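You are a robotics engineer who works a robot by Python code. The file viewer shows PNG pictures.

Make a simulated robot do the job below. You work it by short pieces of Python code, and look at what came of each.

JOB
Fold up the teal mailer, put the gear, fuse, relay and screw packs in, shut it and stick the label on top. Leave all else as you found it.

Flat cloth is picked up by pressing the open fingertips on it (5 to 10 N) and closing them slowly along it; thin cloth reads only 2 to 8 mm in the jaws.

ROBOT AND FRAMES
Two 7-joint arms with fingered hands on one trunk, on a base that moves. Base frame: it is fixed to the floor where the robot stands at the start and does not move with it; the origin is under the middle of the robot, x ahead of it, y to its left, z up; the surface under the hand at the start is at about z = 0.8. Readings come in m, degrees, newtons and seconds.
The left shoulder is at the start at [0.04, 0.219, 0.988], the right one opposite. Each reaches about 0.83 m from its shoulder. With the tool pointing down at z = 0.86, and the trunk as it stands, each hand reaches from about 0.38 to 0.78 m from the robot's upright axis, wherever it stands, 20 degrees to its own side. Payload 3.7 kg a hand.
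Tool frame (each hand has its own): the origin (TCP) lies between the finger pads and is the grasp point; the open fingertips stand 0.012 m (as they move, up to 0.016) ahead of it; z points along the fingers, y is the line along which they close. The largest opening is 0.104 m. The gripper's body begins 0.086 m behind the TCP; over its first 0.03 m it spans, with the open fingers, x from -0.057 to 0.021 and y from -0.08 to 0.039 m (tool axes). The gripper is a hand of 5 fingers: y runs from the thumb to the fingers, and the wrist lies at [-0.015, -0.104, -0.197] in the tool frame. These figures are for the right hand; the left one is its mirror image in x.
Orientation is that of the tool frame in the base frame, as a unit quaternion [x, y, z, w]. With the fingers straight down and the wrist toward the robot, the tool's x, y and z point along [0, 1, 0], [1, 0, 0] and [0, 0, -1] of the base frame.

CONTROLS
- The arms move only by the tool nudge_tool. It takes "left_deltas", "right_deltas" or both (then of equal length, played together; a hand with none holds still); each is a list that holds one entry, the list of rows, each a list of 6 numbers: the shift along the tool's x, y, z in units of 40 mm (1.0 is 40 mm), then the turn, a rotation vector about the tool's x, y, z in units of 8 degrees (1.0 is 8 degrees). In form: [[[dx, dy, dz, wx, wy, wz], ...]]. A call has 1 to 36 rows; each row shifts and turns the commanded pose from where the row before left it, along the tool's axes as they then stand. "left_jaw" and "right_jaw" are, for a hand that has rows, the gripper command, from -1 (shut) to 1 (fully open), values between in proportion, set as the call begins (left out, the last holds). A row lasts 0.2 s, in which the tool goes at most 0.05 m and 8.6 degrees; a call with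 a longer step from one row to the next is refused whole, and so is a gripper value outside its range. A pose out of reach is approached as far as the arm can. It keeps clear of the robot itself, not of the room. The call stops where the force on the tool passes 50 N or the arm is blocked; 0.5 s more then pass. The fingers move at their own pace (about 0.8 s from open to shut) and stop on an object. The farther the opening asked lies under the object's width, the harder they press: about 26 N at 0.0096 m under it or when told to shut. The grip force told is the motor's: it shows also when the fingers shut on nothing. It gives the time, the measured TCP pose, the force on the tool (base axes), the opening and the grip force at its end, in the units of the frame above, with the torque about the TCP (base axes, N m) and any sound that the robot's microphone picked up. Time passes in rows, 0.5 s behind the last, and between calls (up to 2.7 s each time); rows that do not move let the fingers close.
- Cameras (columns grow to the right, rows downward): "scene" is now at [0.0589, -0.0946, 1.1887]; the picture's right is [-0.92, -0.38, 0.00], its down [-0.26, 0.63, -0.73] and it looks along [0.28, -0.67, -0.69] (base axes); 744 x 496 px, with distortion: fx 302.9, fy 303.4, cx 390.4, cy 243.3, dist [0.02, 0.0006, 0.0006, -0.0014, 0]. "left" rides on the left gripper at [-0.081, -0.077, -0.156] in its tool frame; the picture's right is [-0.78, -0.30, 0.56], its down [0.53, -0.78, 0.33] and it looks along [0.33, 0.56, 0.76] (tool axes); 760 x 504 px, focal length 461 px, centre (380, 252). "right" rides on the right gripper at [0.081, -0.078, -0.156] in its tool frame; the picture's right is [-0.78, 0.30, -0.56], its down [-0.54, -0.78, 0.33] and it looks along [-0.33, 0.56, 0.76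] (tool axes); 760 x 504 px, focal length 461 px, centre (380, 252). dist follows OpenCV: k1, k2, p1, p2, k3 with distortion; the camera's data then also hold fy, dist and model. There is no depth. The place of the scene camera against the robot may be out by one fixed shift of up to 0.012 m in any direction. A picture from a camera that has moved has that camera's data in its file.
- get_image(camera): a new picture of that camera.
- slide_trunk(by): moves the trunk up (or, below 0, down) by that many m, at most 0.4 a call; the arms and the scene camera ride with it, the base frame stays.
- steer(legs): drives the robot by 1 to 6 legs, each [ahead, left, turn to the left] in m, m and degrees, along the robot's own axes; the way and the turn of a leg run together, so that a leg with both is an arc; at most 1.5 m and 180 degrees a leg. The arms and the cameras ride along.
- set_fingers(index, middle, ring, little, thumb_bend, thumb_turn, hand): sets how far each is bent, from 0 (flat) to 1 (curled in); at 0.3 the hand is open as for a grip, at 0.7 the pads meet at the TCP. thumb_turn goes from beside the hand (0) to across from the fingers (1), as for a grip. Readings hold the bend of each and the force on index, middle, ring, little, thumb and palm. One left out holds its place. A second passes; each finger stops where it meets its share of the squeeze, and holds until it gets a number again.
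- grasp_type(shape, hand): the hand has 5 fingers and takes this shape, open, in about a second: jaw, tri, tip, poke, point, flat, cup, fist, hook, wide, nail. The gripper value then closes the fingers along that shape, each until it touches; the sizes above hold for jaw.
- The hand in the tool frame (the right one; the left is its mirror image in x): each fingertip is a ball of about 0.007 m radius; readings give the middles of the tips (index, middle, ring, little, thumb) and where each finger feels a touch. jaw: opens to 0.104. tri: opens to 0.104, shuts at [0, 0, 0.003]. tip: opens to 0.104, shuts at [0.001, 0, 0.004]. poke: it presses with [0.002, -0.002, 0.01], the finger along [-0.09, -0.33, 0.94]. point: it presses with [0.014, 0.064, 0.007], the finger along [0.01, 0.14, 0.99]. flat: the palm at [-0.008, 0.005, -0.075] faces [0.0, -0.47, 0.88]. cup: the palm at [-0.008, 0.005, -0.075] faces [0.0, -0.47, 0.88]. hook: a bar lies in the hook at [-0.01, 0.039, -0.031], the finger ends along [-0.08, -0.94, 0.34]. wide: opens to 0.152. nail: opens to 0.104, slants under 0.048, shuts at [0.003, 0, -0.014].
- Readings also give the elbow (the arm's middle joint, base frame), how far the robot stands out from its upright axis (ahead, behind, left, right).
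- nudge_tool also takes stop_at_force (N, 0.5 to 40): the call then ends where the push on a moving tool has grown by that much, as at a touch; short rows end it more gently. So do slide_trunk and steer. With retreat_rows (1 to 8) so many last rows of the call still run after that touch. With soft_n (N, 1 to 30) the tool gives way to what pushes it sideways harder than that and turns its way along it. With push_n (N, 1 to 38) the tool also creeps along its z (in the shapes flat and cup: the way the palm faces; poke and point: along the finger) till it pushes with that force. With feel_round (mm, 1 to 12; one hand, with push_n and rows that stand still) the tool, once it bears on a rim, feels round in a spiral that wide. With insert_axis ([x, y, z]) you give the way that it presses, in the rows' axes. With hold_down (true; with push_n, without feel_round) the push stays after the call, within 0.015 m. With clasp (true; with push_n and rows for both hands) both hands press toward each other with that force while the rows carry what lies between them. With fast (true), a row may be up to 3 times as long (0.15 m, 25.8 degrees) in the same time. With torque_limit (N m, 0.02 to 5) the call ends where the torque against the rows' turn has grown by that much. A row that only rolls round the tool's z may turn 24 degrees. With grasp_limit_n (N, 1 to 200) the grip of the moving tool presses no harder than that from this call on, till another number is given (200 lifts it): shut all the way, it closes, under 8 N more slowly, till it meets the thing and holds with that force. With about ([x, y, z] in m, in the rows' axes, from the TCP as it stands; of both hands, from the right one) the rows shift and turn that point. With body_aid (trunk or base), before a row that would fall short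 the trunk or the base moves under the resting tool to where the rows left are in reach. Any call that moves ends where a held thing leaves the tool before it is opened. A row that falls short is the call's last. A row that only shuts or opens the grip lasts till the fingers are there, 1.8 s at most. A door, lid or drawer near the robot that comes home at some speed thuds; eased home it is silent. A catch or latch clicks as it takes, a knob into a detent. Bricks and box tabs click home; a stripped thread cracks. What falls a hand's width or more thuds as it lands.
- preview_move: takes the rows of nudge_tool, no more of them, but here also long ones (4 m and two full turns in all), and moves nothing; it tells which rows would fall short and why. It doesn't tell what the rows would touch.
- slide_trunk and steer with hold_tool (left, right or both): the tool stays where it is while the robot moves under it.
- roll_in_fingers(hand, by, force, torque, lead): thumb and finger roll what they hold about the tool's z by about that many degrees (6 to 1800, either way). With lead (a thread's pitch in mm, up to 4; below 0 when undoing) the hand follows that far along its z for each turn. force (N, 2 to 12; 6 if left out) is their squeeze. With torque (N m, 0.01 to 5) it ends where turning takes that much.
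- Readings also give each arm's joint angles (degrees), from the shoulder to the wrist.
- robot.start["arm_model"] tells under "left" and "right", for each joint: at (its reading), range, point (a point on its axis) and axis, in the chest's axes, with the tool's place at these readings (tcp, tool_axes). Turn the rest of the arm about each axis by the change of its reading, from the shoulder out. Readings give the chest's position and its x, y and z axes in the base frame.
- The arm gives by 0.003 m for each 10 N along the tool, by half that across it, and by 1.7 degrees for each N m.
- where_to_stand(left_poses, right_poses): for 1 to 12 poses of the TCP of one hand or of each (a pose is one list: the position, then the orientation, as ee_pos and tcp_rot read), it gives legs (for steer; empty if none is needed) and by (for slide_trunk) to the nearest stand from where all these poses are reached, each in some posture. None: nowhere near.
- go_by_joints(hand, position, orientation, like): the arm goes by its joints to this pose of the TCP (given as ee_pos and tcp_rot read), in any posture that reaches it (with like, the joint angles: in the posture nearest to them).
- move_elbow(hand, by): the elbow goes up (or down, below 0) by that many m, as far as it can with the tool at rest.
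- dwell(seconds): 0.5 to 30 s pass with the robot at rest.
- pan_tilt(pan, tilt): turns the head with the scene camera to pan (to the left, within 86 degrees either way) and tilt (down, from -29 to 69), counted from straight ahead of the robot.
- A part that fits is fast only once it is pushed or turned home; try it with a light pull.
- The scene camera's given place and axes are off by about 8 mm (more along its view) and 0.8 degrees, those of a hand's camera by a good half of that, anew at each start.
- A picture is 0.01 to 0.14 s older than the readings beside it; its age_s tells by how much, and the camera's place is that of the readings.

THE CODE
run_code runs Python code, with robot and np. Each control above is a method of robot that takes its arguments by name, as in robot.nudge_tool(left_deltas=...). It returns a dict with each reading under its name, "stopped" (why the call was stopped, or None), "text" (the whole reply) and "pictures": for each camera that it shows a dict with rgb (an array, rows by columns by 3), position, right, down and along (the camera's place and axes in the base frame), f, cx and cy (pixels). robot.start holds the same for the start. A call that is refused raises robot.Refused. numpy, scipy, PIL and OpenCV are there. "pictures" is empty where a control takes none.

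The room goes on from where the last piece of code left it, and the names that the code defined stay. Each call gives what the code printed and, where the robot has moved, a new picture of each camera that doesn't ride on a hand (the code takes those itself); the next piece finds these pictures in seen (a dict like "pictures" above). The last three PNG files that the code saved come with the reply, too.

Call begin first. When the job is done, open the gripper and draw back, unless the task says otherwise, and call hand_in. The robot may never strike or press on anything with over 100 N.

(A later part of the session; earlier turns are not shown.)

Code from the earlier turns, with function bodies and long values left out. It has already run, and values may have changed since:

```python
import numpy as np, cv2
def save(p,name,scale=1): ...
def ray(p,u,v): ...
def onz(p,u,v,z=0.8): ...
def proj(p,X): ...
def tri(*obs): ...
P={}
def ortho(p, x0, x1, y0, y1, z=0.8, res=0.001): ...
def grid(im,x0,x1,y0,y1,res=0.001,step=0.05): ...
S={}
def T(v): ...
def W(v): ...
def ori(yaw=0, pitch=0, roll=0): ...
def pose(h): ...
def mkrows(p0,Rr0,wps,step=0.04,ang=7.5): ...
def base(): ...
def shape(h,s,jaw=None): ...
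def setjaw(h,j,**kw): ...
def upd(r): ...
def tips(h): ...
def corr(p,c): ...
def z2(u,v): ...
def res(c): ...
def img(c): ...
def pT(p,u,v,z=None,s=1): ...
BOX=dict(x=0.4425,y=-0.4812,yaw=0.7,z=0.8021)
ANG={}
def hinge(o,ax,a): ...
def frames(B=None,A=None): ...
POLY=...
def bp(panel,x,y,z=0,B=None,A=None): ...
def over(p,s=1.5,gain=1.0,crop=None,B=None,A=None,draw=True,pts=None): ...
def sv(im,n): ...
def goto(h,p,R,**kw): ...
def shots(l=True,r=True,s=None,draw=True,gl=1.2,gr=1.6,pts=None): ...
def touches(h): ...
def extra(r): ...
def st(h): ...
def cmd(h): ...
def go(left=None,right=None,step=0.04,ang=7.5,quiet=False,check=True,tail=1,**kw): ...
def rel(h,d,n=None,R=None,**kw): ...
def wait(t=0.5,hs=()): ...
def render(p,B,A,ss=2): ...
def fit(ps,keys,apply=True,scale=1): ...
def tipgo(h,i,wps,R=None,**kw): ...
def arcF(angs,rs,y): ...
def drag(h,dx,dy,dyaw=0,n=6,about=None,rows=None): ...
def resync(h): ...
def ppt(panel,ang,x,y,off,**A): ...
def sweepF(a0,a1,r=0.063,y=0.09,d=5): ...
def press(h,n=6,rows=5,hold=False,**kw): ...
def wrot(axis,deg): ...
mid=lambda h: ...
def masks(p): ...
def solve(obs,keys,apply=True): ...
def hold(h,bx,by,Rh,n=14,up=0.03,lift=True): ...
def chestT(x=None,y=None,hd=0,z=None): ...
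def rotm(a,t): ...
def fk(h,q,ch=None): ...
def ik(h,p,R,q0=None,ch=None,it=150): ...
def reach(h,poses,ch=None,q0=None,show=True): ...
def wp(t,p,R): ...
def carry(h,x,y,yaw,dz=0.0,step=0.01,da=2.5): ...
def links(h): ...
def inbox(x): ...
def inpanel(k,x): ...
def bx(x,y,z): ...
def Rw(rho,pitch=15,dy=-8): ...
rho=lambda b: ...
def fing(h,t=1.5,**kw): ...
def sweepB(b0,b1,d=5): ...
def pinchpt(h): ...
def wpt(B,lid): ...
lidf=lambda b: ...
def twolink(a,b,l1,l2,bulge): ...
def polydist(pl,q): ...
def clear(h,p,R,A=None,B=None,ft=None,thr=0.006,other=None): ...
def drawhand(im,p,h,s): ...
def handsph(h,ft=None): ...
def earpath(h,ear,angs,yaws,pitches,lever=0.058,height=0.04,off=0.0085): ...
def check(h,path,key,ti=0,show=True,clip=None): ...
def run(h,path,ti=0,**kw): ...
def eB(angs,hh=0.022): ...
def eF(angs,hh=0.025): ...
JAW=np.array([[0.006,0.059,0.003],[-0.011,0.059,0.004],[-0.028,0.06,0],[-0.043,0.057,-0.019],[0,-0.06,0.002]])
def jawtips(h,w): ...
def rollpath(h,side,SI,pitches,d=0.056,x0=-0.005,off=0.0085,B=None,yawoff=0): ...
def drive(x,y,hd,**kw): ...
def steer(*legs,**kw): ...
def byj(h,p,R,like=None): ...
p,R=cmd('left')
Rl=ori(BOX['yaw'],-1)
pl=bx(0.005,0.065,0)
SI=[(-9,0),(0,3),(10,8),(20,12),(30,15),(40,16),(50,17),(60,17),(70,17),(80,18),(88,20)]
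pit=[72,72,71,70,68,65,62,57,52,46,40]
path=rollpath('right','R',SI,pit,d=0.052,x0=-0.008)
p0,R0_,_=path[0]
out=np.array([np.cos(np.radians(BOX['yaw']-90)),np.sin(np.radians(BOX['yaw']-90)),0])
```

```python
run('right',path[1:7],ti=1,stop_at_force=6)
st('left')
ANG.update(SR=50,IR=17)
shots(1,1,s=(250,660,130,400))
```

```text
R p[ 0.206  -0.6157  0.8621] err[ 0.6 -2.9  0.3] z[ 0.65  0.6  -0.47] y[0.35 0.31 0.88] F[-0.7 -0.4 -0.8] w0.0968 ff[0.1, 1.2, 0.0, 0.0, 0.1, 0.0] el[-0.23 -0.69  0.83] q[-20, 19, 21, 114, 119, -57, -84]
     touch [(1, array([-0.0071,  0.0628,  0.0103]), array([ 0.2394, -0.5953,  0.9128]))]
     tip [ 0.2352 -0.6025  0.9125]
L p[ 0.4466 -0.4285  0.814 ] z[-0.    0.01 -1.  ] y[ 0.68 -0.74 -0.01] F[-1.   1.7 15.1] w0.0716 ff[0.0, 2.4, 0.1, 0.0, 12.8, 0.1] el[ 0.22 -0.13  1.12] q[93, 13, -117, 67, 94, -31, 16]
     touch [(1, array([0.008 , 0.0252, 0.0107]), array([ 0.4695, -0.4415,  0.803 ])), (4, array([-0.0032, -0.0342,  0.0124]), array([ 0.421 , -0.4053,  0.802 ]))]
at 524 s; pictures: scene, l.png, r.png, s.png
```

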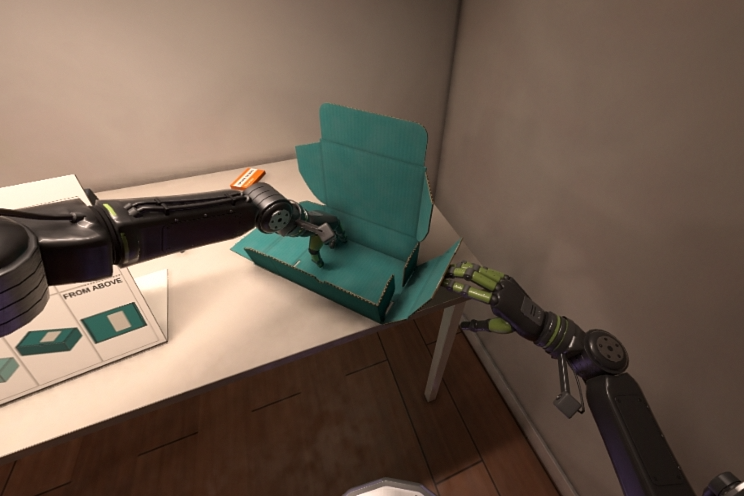

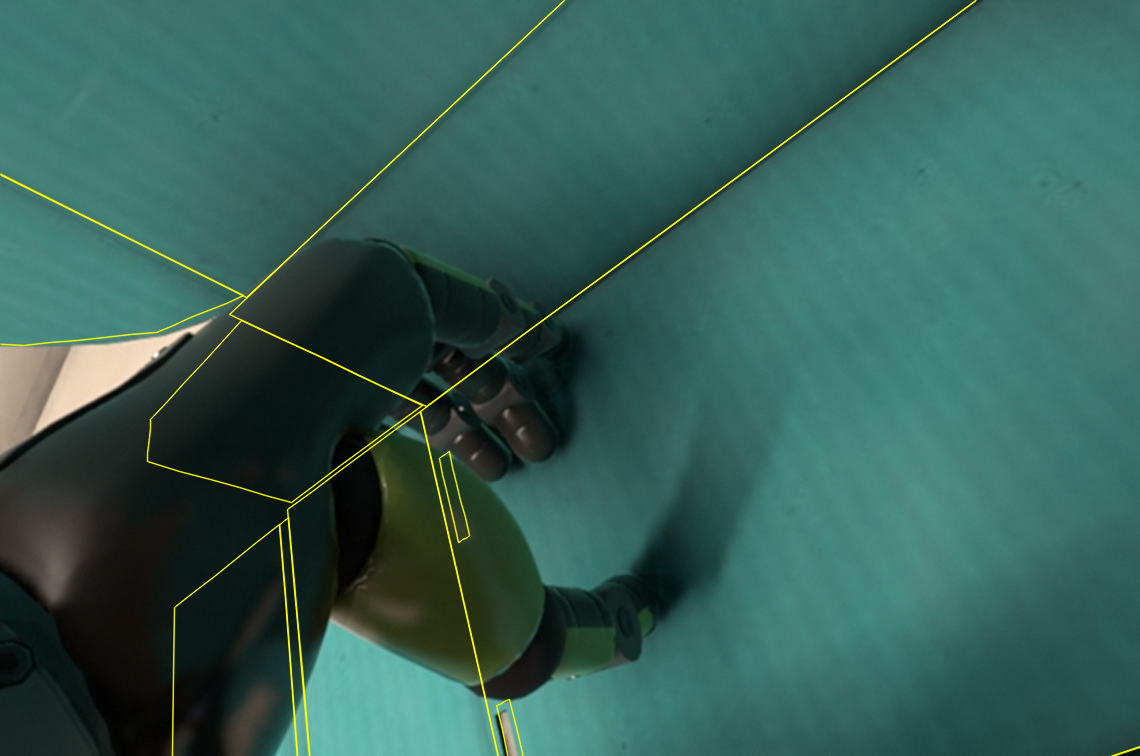

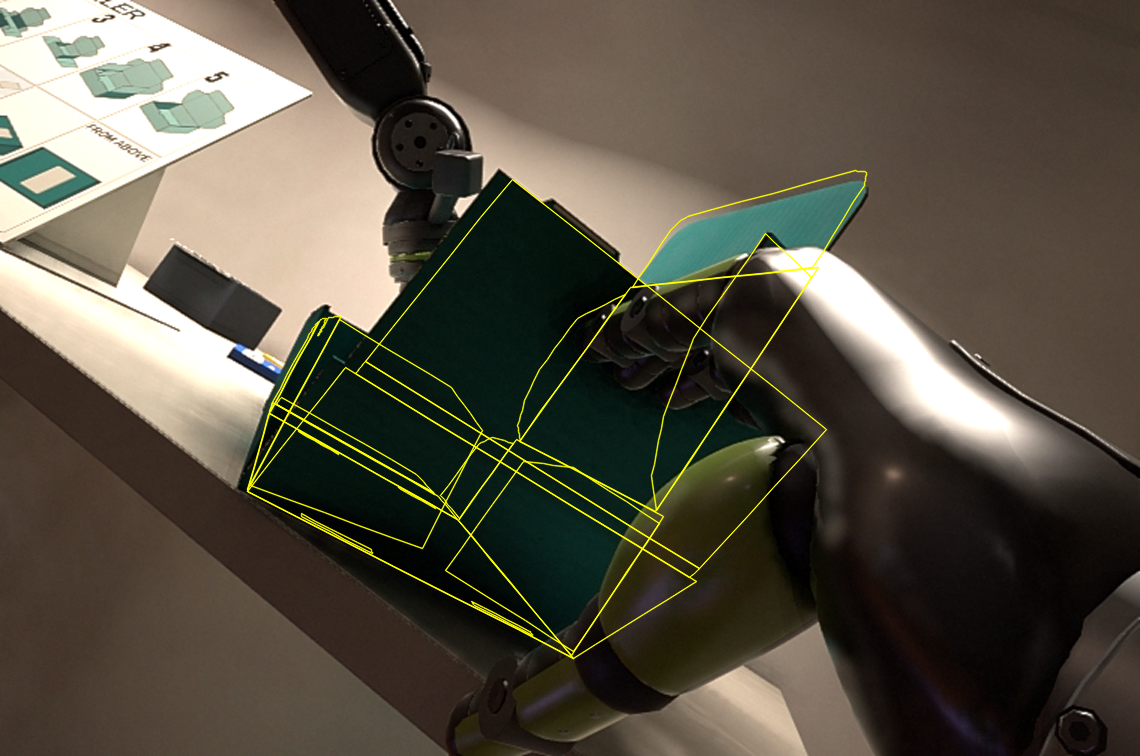

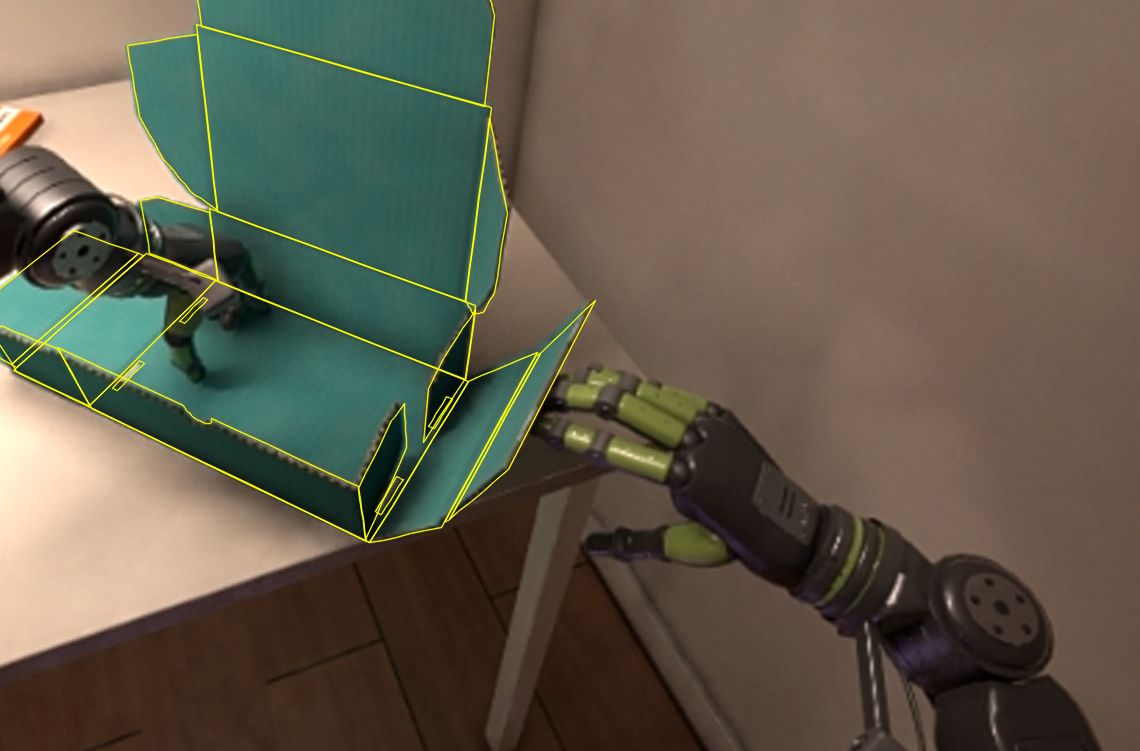

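```python
fing('left',t=3,index=0.07)
st('left')
P['s']=img('scene');ANG['B']=70;fit([P['s']],['B','lid'])
shots(1,1,s=(250,660,130,400))
```

```text
bend [0.27, 0.54, 0.54, 0.54, 0.51, 1.0] ff [4.2, 4.4, 0.0, 0.0, 12.4, 0.0]
    [[-0.008, 0.065, -0.0009], [0.0112, 0.028, 0.0036], [0.0275, 0.0279, 0.0006], [0.0432, 0.0298, -0.0119], [0.0002, -0.0294, 0.0035]]
L p[ 0.4461 -0.4272  0.8139] z[-0.    0.01 -1.  ] y[ 0.68 -0.74 -0.01] F[-1.4  2.6 15.1] w0.0794 ff[4.2, 4.4, 0.0, 0.0, 12.4, 0.0] el[ 0.22 -0.13  1.12] q[93, 13, -117, 68, 93, -31, 16]
     touch [(0, array([-0.0045,  0.072 ,  0.004 ]), array([ 0.4914, -0.4832,  0.8091])), (1, array([0.0077, 0.0271, 0.0108]), array([ 0.47  , -0.4418,  0.8028])), (4, array([-0.003 , -0.0325,  0.012 ]), array([ 0.4218, -0.4052,  0.8023]))]
fit cost 9534 -> 4862 {'B': 82.8, 'lid': -2.6}
at 535 s; pictures: scene, l.png, r.png, s.png
```

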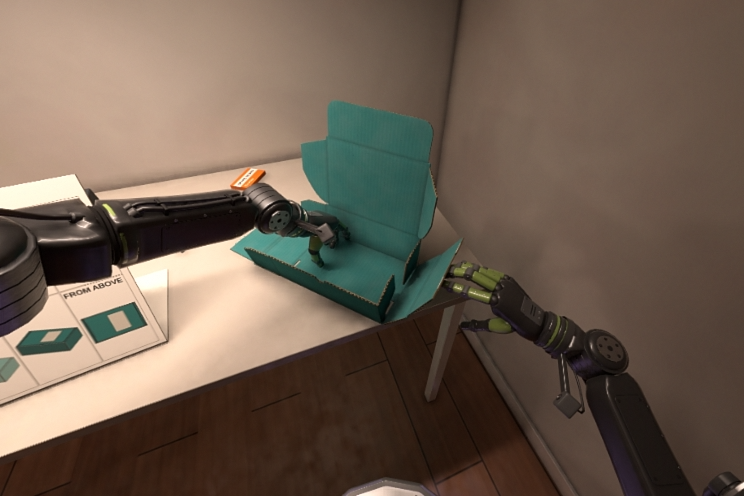

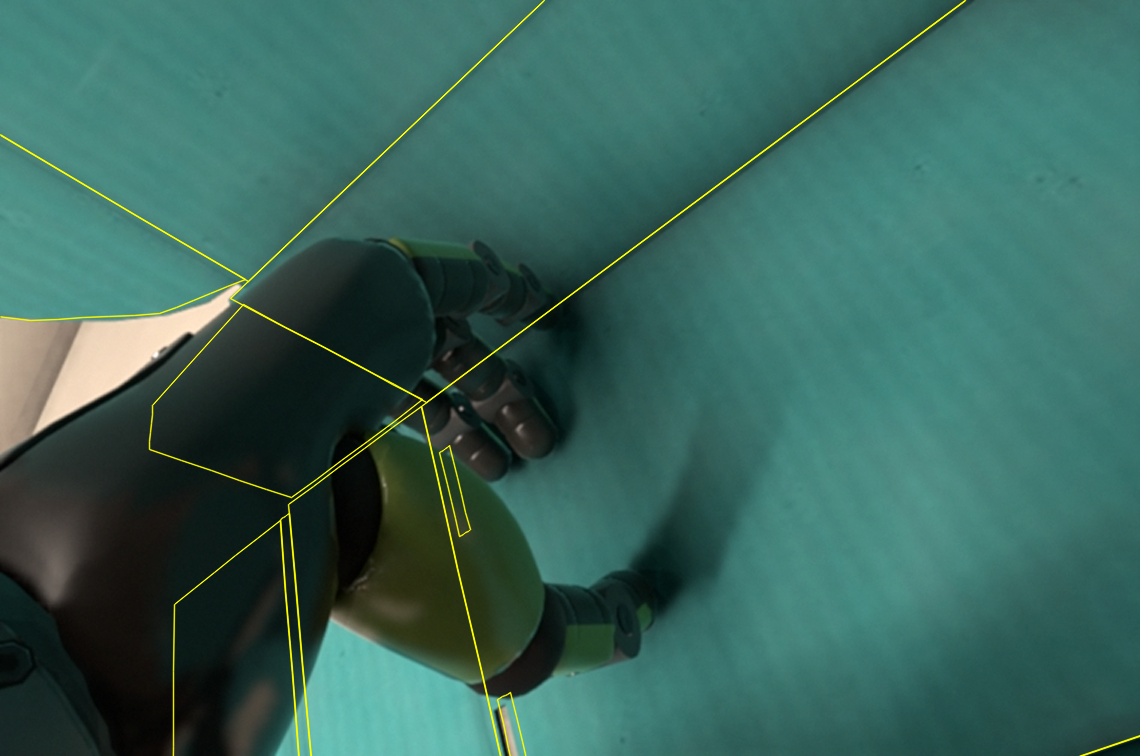

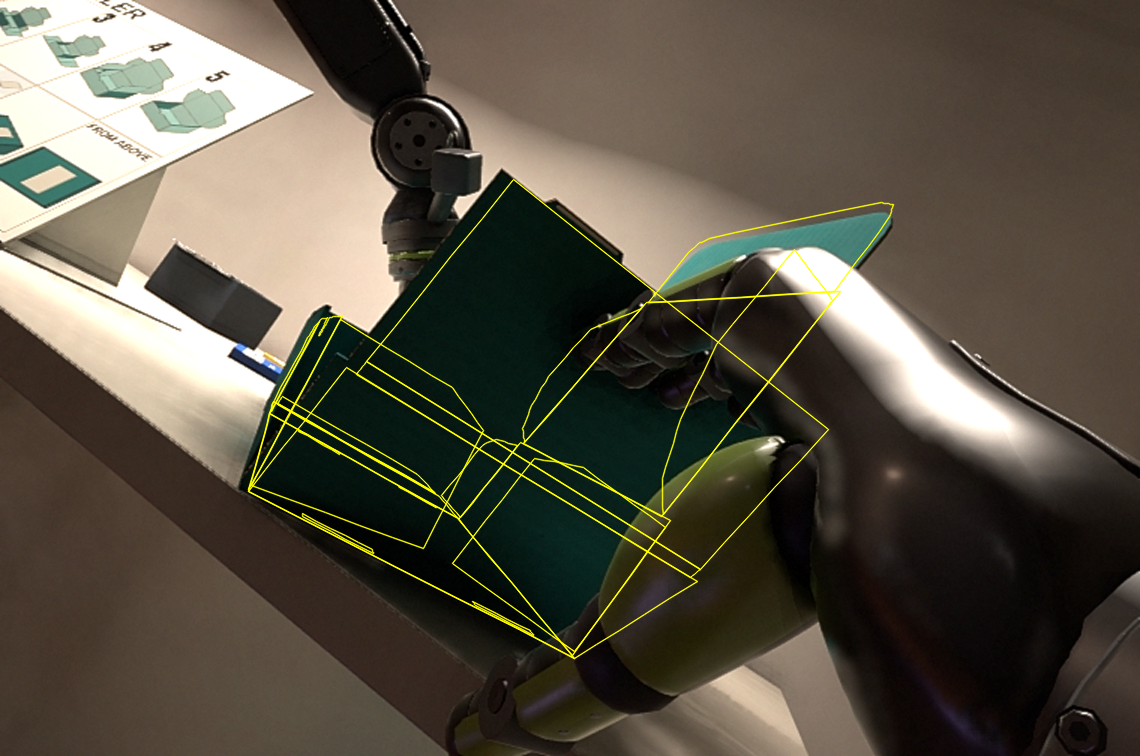

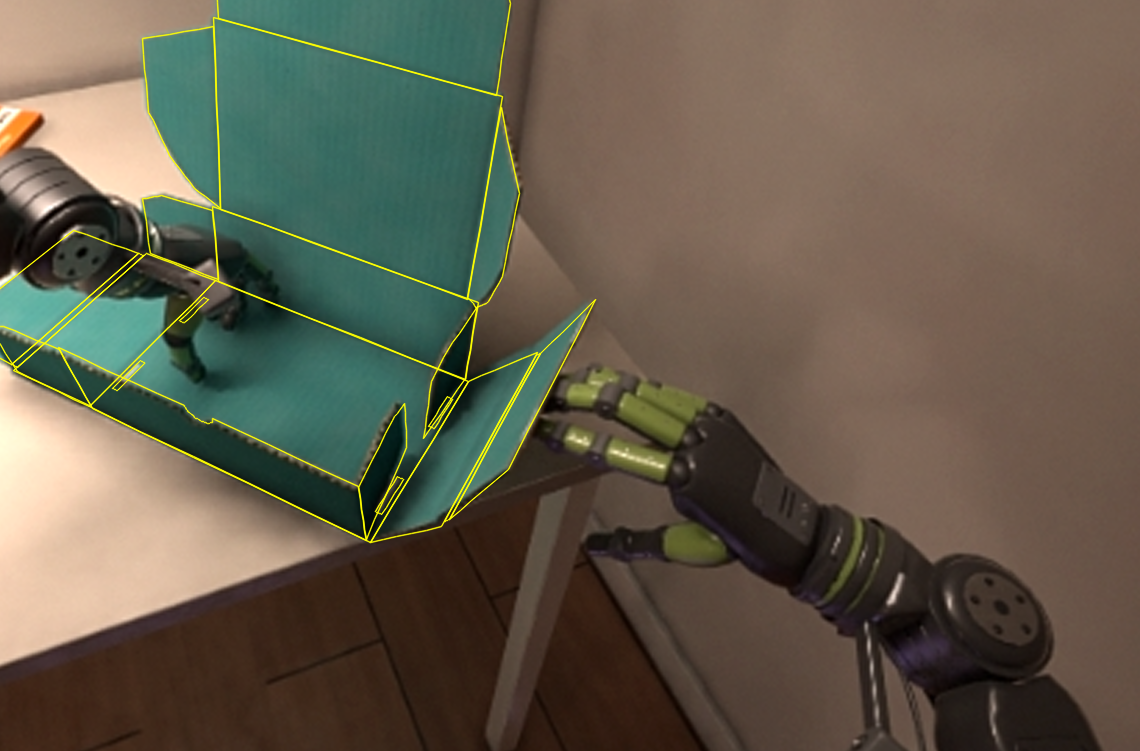

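```python
fing('left',t=4,index=0.4,little=0.0)
st('left')
P['s']=img('scene');ANG['B']=74;ANG['lid']=0;fit([P['s']],['B','lid'])
shots(1,1,s=(250,660,80,400))
```

```text
bend [0.35, 0.55, 0.54, 0.24, 0.5, 1.0] ff [0.1, 3.0, 0.0, 0.1, 12.4, 0.0]
    [[-0.0056, 0.0541, 0.0017], [0.0116, 0.0267, 0.0028], [0.0275, 0.0279, 0.0006], [0.0479, 0.062, -0.0227], [-0.0004, -0.0301, 0.0029]]
L p[ 0.4472 -0.4287  0.8153] z[-0.    0.01 -1.  ] y[ 0.68 -0.74 -0.01] F[-0.4  1.7 14.8] w0.0696 ff[0.1, 3.0, 0.0, 0.1, 12.4, 0.0] el[ 0.22 -0.13  1.12] q[93, 13, -117, 67, 93, -31, 16]
     touch [(1, array([0.0082, 0.0261, 0.0112]), array([ 0.4709, -0.4422,  0.8039])), (4, array([-0.0029, -0.0339,  0.0122]), array([ 0.4221, -0.4056,  0.8034]))]
fit cost 7855 -> 4787 {'B': 83.8, 'lid': -4.0}
at 547 s; pictures: scene, l.png, r.png, s.png
```

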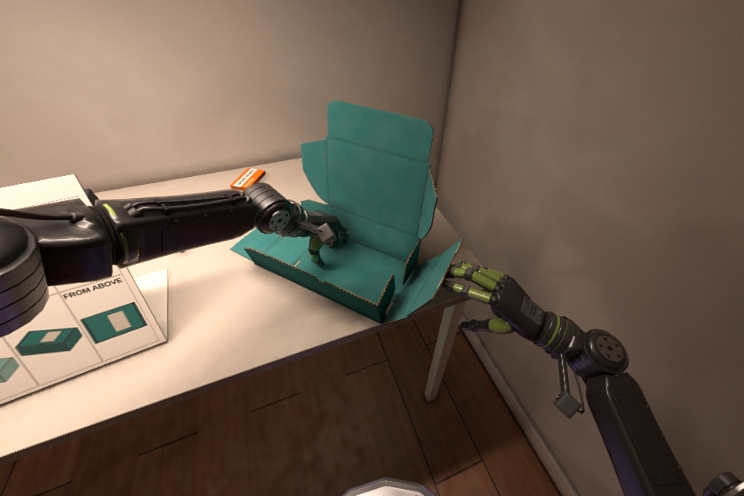

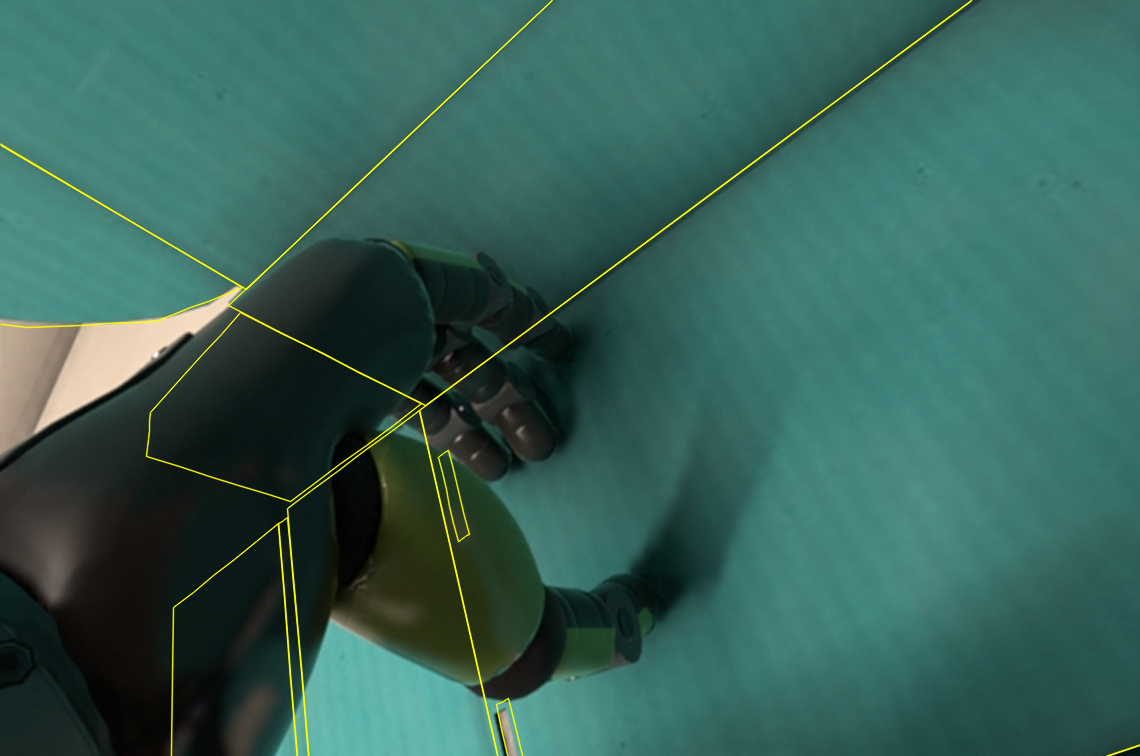

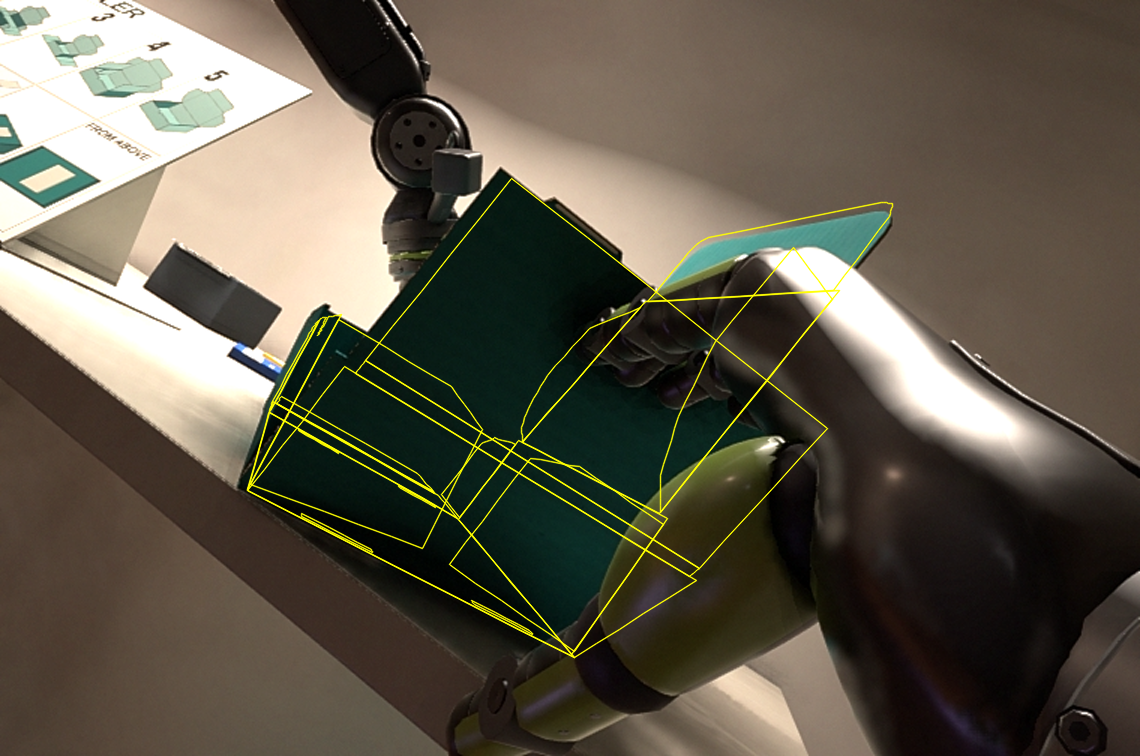

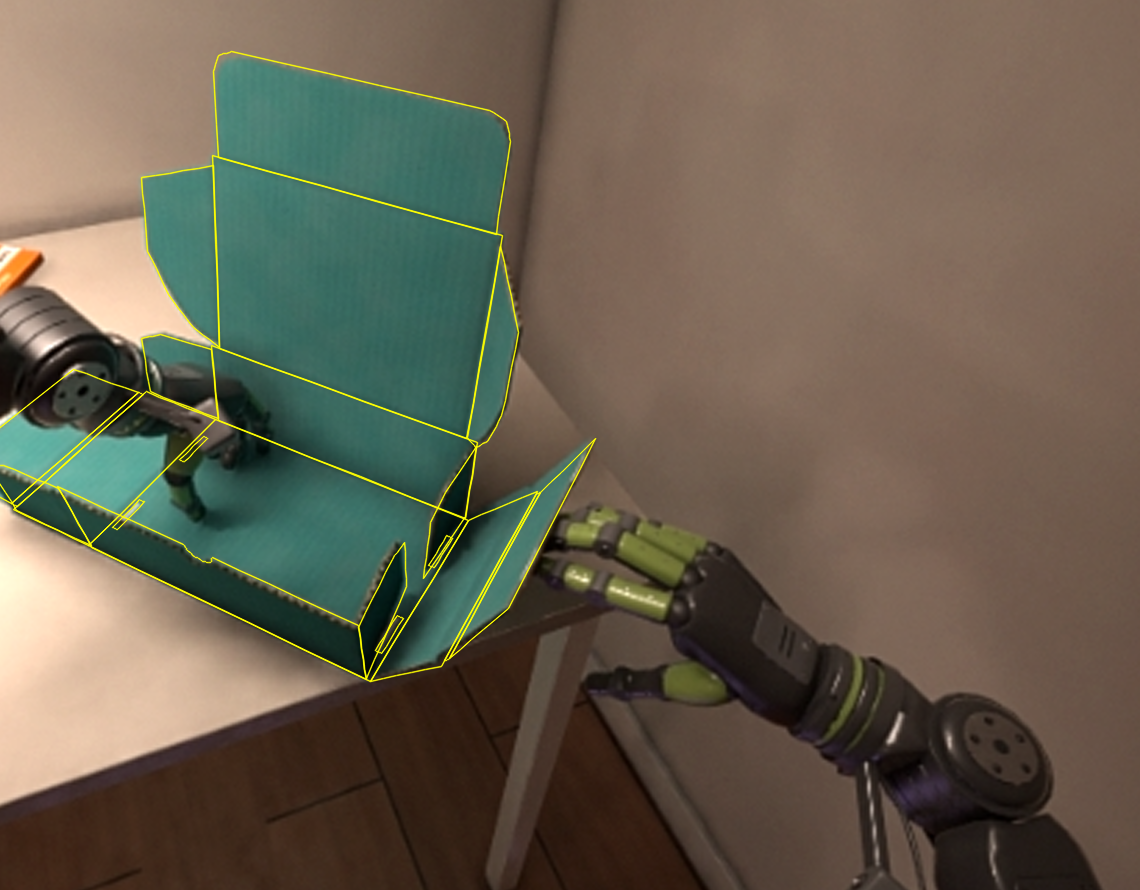

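```python
wait(2);print(S['left_bend'],S['left_finger forces'],S['left_fingertips'])
fing('left',t=3,little=0.0)
st('left')
P['s']=img('scene');ANG['B']=76;ANG['lid']=0;fit([P['s']],['B'])
shots(0,1,s=(250,660,80,400))
```

```text
[0.35, 0.55, 0.54, 0.24, 0.5, 1.0] [0.1, 3.0, 0.0, 0.1, 12.3, 0.0] [[-0.0056, 0.0541, 0.0017], [0.0116, 0.0267, 0.0028], [0.0275, 0.0279, 0.0006], [0.0479, 0.062, -0.0227], [-0.0004, -0.0301, 0.0029]]
   bend [0.35, 0.55, 0.54, 0.0, 0.5, 1.0] ff [0.0, 3.1, 0.1, 1.0, 12.4, 0.0]
    [[-0.0056, 0.0541, 0.0017], [0.0102, 0.0274, 0.0024], [0.0275, 0.0279, 0.0006], [0.0537, 0.078, -0.0384], [0.0012, -0.0297, 0.0033]]
L p[ 0.447  -0.4285  0.8153] z[-0.    0.01 -1.  ] y[ 0.68 -0.73 -0.01] F[-0.8  1.4 15.3] w0.0694 ff[0.0, 3.1, 0.1, 1.0, 12.4, 0.0] el[ 0.22 -0.13  1.12] q[93, 13, -117, 68, 93, -31, 16]
     touch [(1, array([0.0089, 0.0256, 0.0106]), array([ 0.4709, -0.4412,  0.8045])), (3, array([ 0.0521,  0.0852, -0.0386]), array([ 0.5432, -0.4562,  0.8533])), (4, array([-0.0029, -0.034 ,  0.0115]), array([ 0.4218, -0.4054,  0.8041]))]
fit cost 5336 -> 4919 {'B': 74.1}
at 558 s; pictures: scene, r.png, s.png
```

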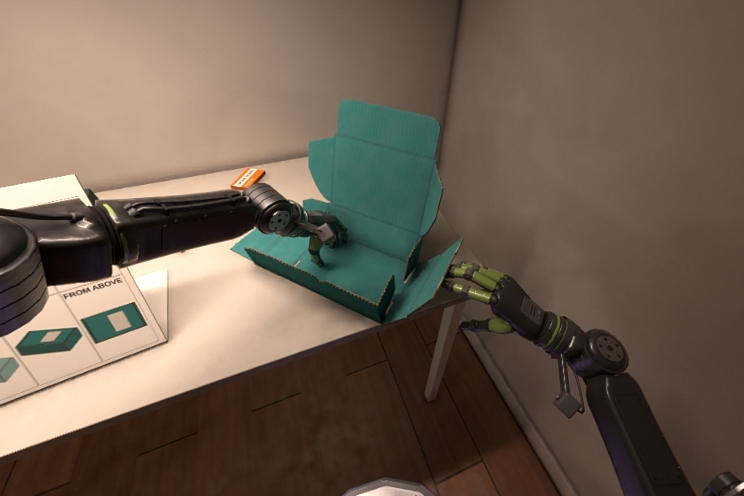

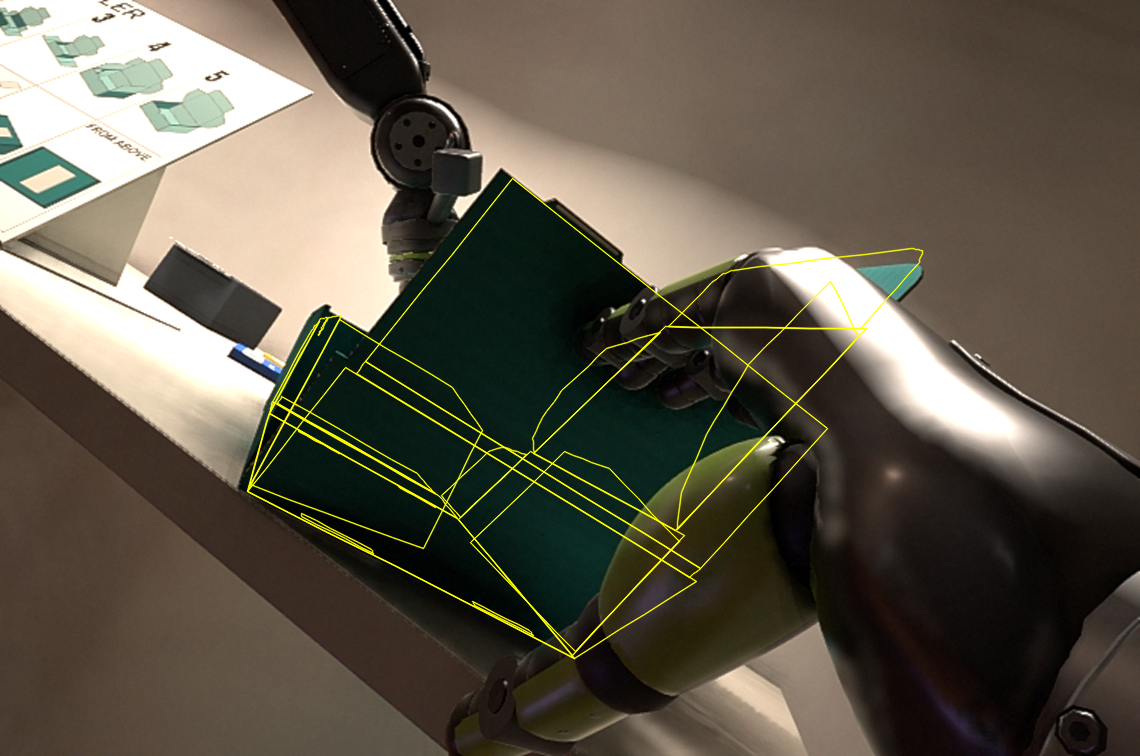

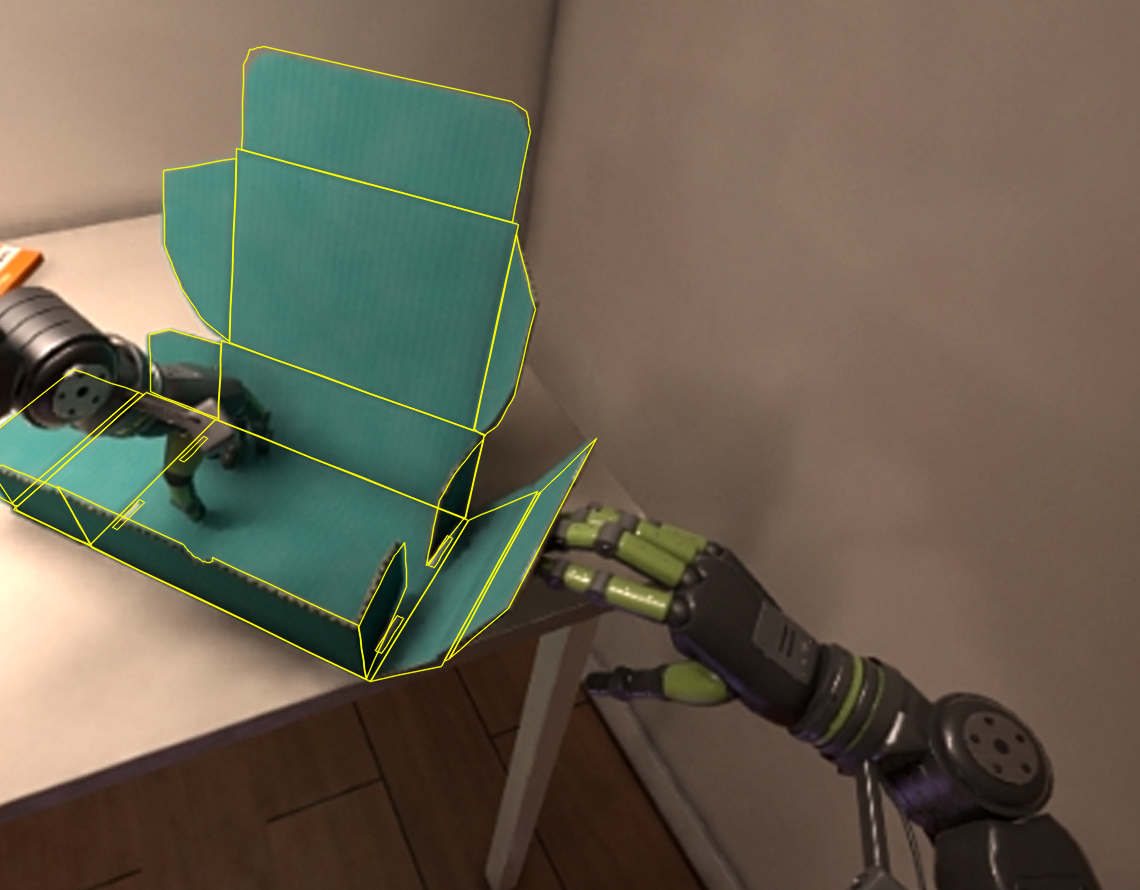

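```python
fing('left',t=3,ring=0.1)
if S['left_bend'][2]>0.15: fing('left',t=3,ring=0.1)
st('left')
P['s']=img('scene');ANG['B']=71;fit([P['s']],['B','wR'])
print([np.round(inbox(bp('wR',x,y)),3) for x,y in POLY['wR']])
shots(0,1,s=(250,660,80,400))
```

```text
bend [0.35, 0.54, 0.24, 0.0, 0.56, 1.0] ff [0.0, 5.1, 4.9, 0.0, 11.3, 0.0]
    [[-0.0056, 0.0541, 0.0017], [0.0111, 0.0295, 0.004], [0.0291, 0.0686, -0.0047], [0.0542, 0.0765, -0.0375], [0.0008, -0.0289, 0.0028]]
   bend [0.35, 0.54, 0.21, 0.0, 0.58, 1.0] ff [0.0, 3.7, 4.3, 0.0, 11.2, 0.0]
    [[-0.0056, 0.0541, 0.0017], [0.0101, 0.0278, 0.0032], [0.0327, 0.073, -0.0058], [0.0537, 0.078, -0.0399], [0.0008, -0.0289, 0.0028]]
L p[ 0.4463 -0.4277  0.8153] z[-0.    0.01 -1.  ] y[ 0.68 -0.73 -0.01] F[-3.4  2.9 15.8] w0.068 ff[0.0, 3.7, 4.3, 0.0, 11.2, 0.0] el[ 0.22 -0.13  1.12] q[93, 13, -117, 68, 93, -31, 17]
     touch [(1, array([0.0085, 0.0271, 0.0109]), array([ 0.4709, -0.4417,  0.8042])), (2, array([ 0.0292,  0.079 , -0.0008]), array([ 0.5214, -0.4658,  0.8156])), (4, array([-0.0025, -0.032 ,  0.0117]), array([ 0.4226, -0.4058,  0.8038]))]
fit cost 10479 -> 5204 {'B': 56.7, 'wR': 58.3}
[array([ 0.126, -0.113,  0.067]), array([ 0.113, -0.127,  0.088]), array([ 0.108, -0.14 ,  0.118]), array([ 0.113, -0.15 ,  0.154]), array([ 0.146, -0.15 ,  0.204]), array([ 0.209, -0.113,  0.193])]
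at 572 s; pictures: scene, r.png, s.png
```

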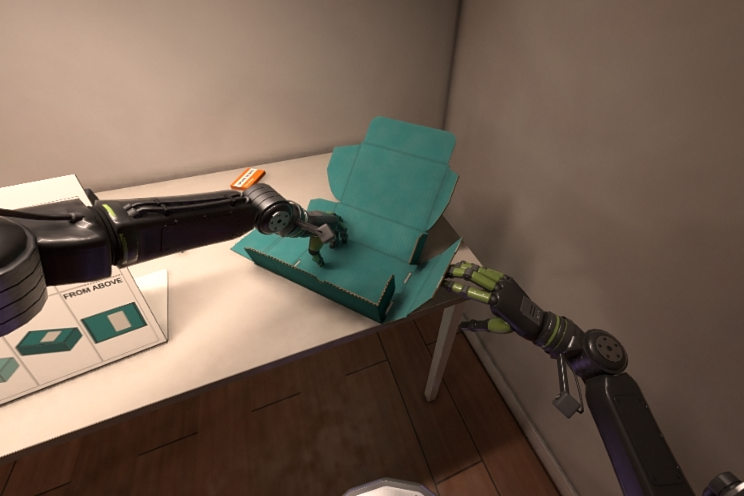

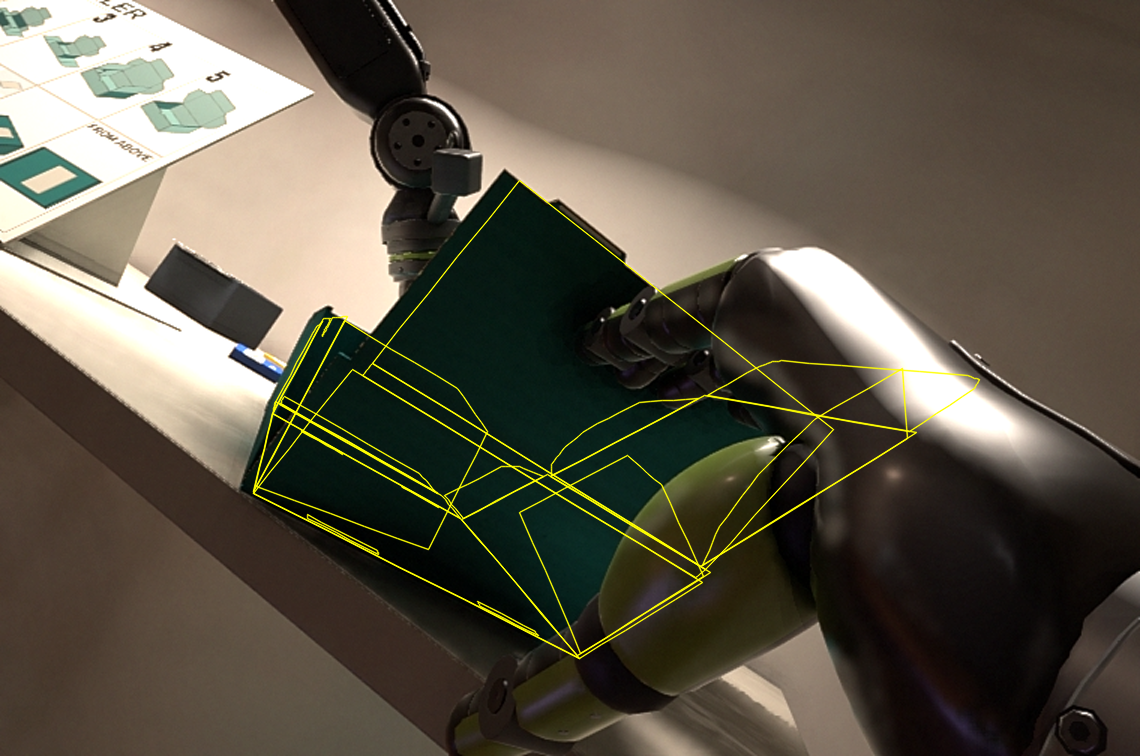

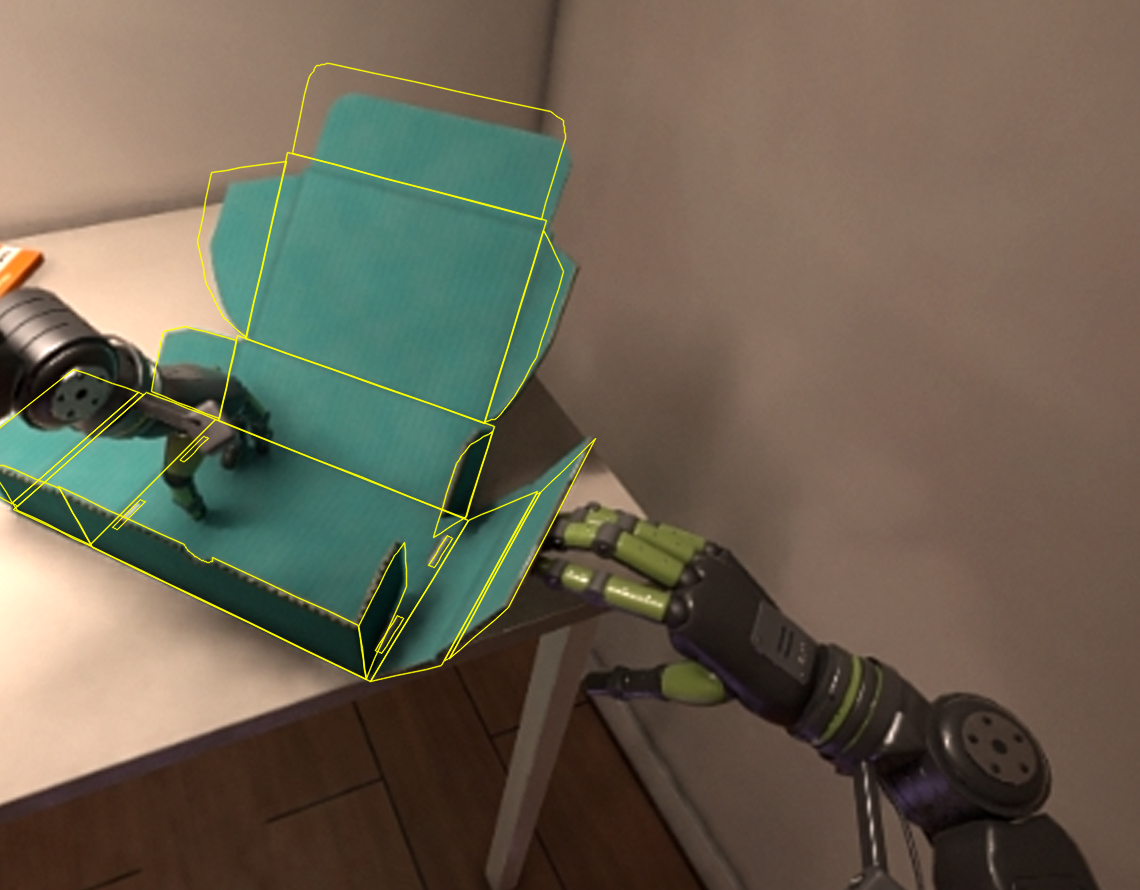

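```python
fing('left',t=2,ring=0.36)
st('left')
P['s']=img('scene');ANG['B']=68;ANG['lid']=-5;fit([P['s']],['B','lid'])
print([np.round(inbox(bp('wR',x,y)),3) for x,y in POLY['wR']])
shots(0,1,s=(250,660,80,400))
```

```text
bend [0.35, 0.55, 0.18, 0.0, 0.58, 1.0] ff [0.0, 3.5, 0.1, 0.0, 11.3, 0.0]
    [[-0.0056, 0.0541, 0.0017], [0.011, 0.0277, 0.003], [0.0298, 0.0773, -0.0082], [0.0537, 0.078, -0.0399], [0.0, -0.0284, 0.0034]]
L p[ 0.4469 -0.4275  0.8139] z[-0.    0.01 -1.  ] y[ 0.68 -0.73 -0.01] F[-0.6  0.9 15.1] w0.0688 ff[0.0, 3.5, 0.1, 0.0, 11.3, 0.0] el[ 0.22 -0.12  1.12] q[93, 13, -117, 67, 93, -31, 16]
     touch [(1, array([0.0079, 0.026 , 0.0105]), array([ 0.4703, -0.4412,  0.8032])), (4, array([-0.0026, -0.0341,  0.0118]), array([ 0.4219, -0.4041,  0.8024]))]
fit cost 12791 -> 5236 {'B': 52.8, 'lid': -10.0}
[array([ 0.13 , -0.114,  0.064]), array([ 0.122, -0.127,  0.087]), array([ 0.125, -0.14 ,  0.118]), array([ 0.139, -0.15 ,  0.152]), array([ 0.183, -0.15 ,  0.192]), array([ 0.241, -0.114,  0.166])]
at 580 s; pictures: scene, r.png, s.png
```

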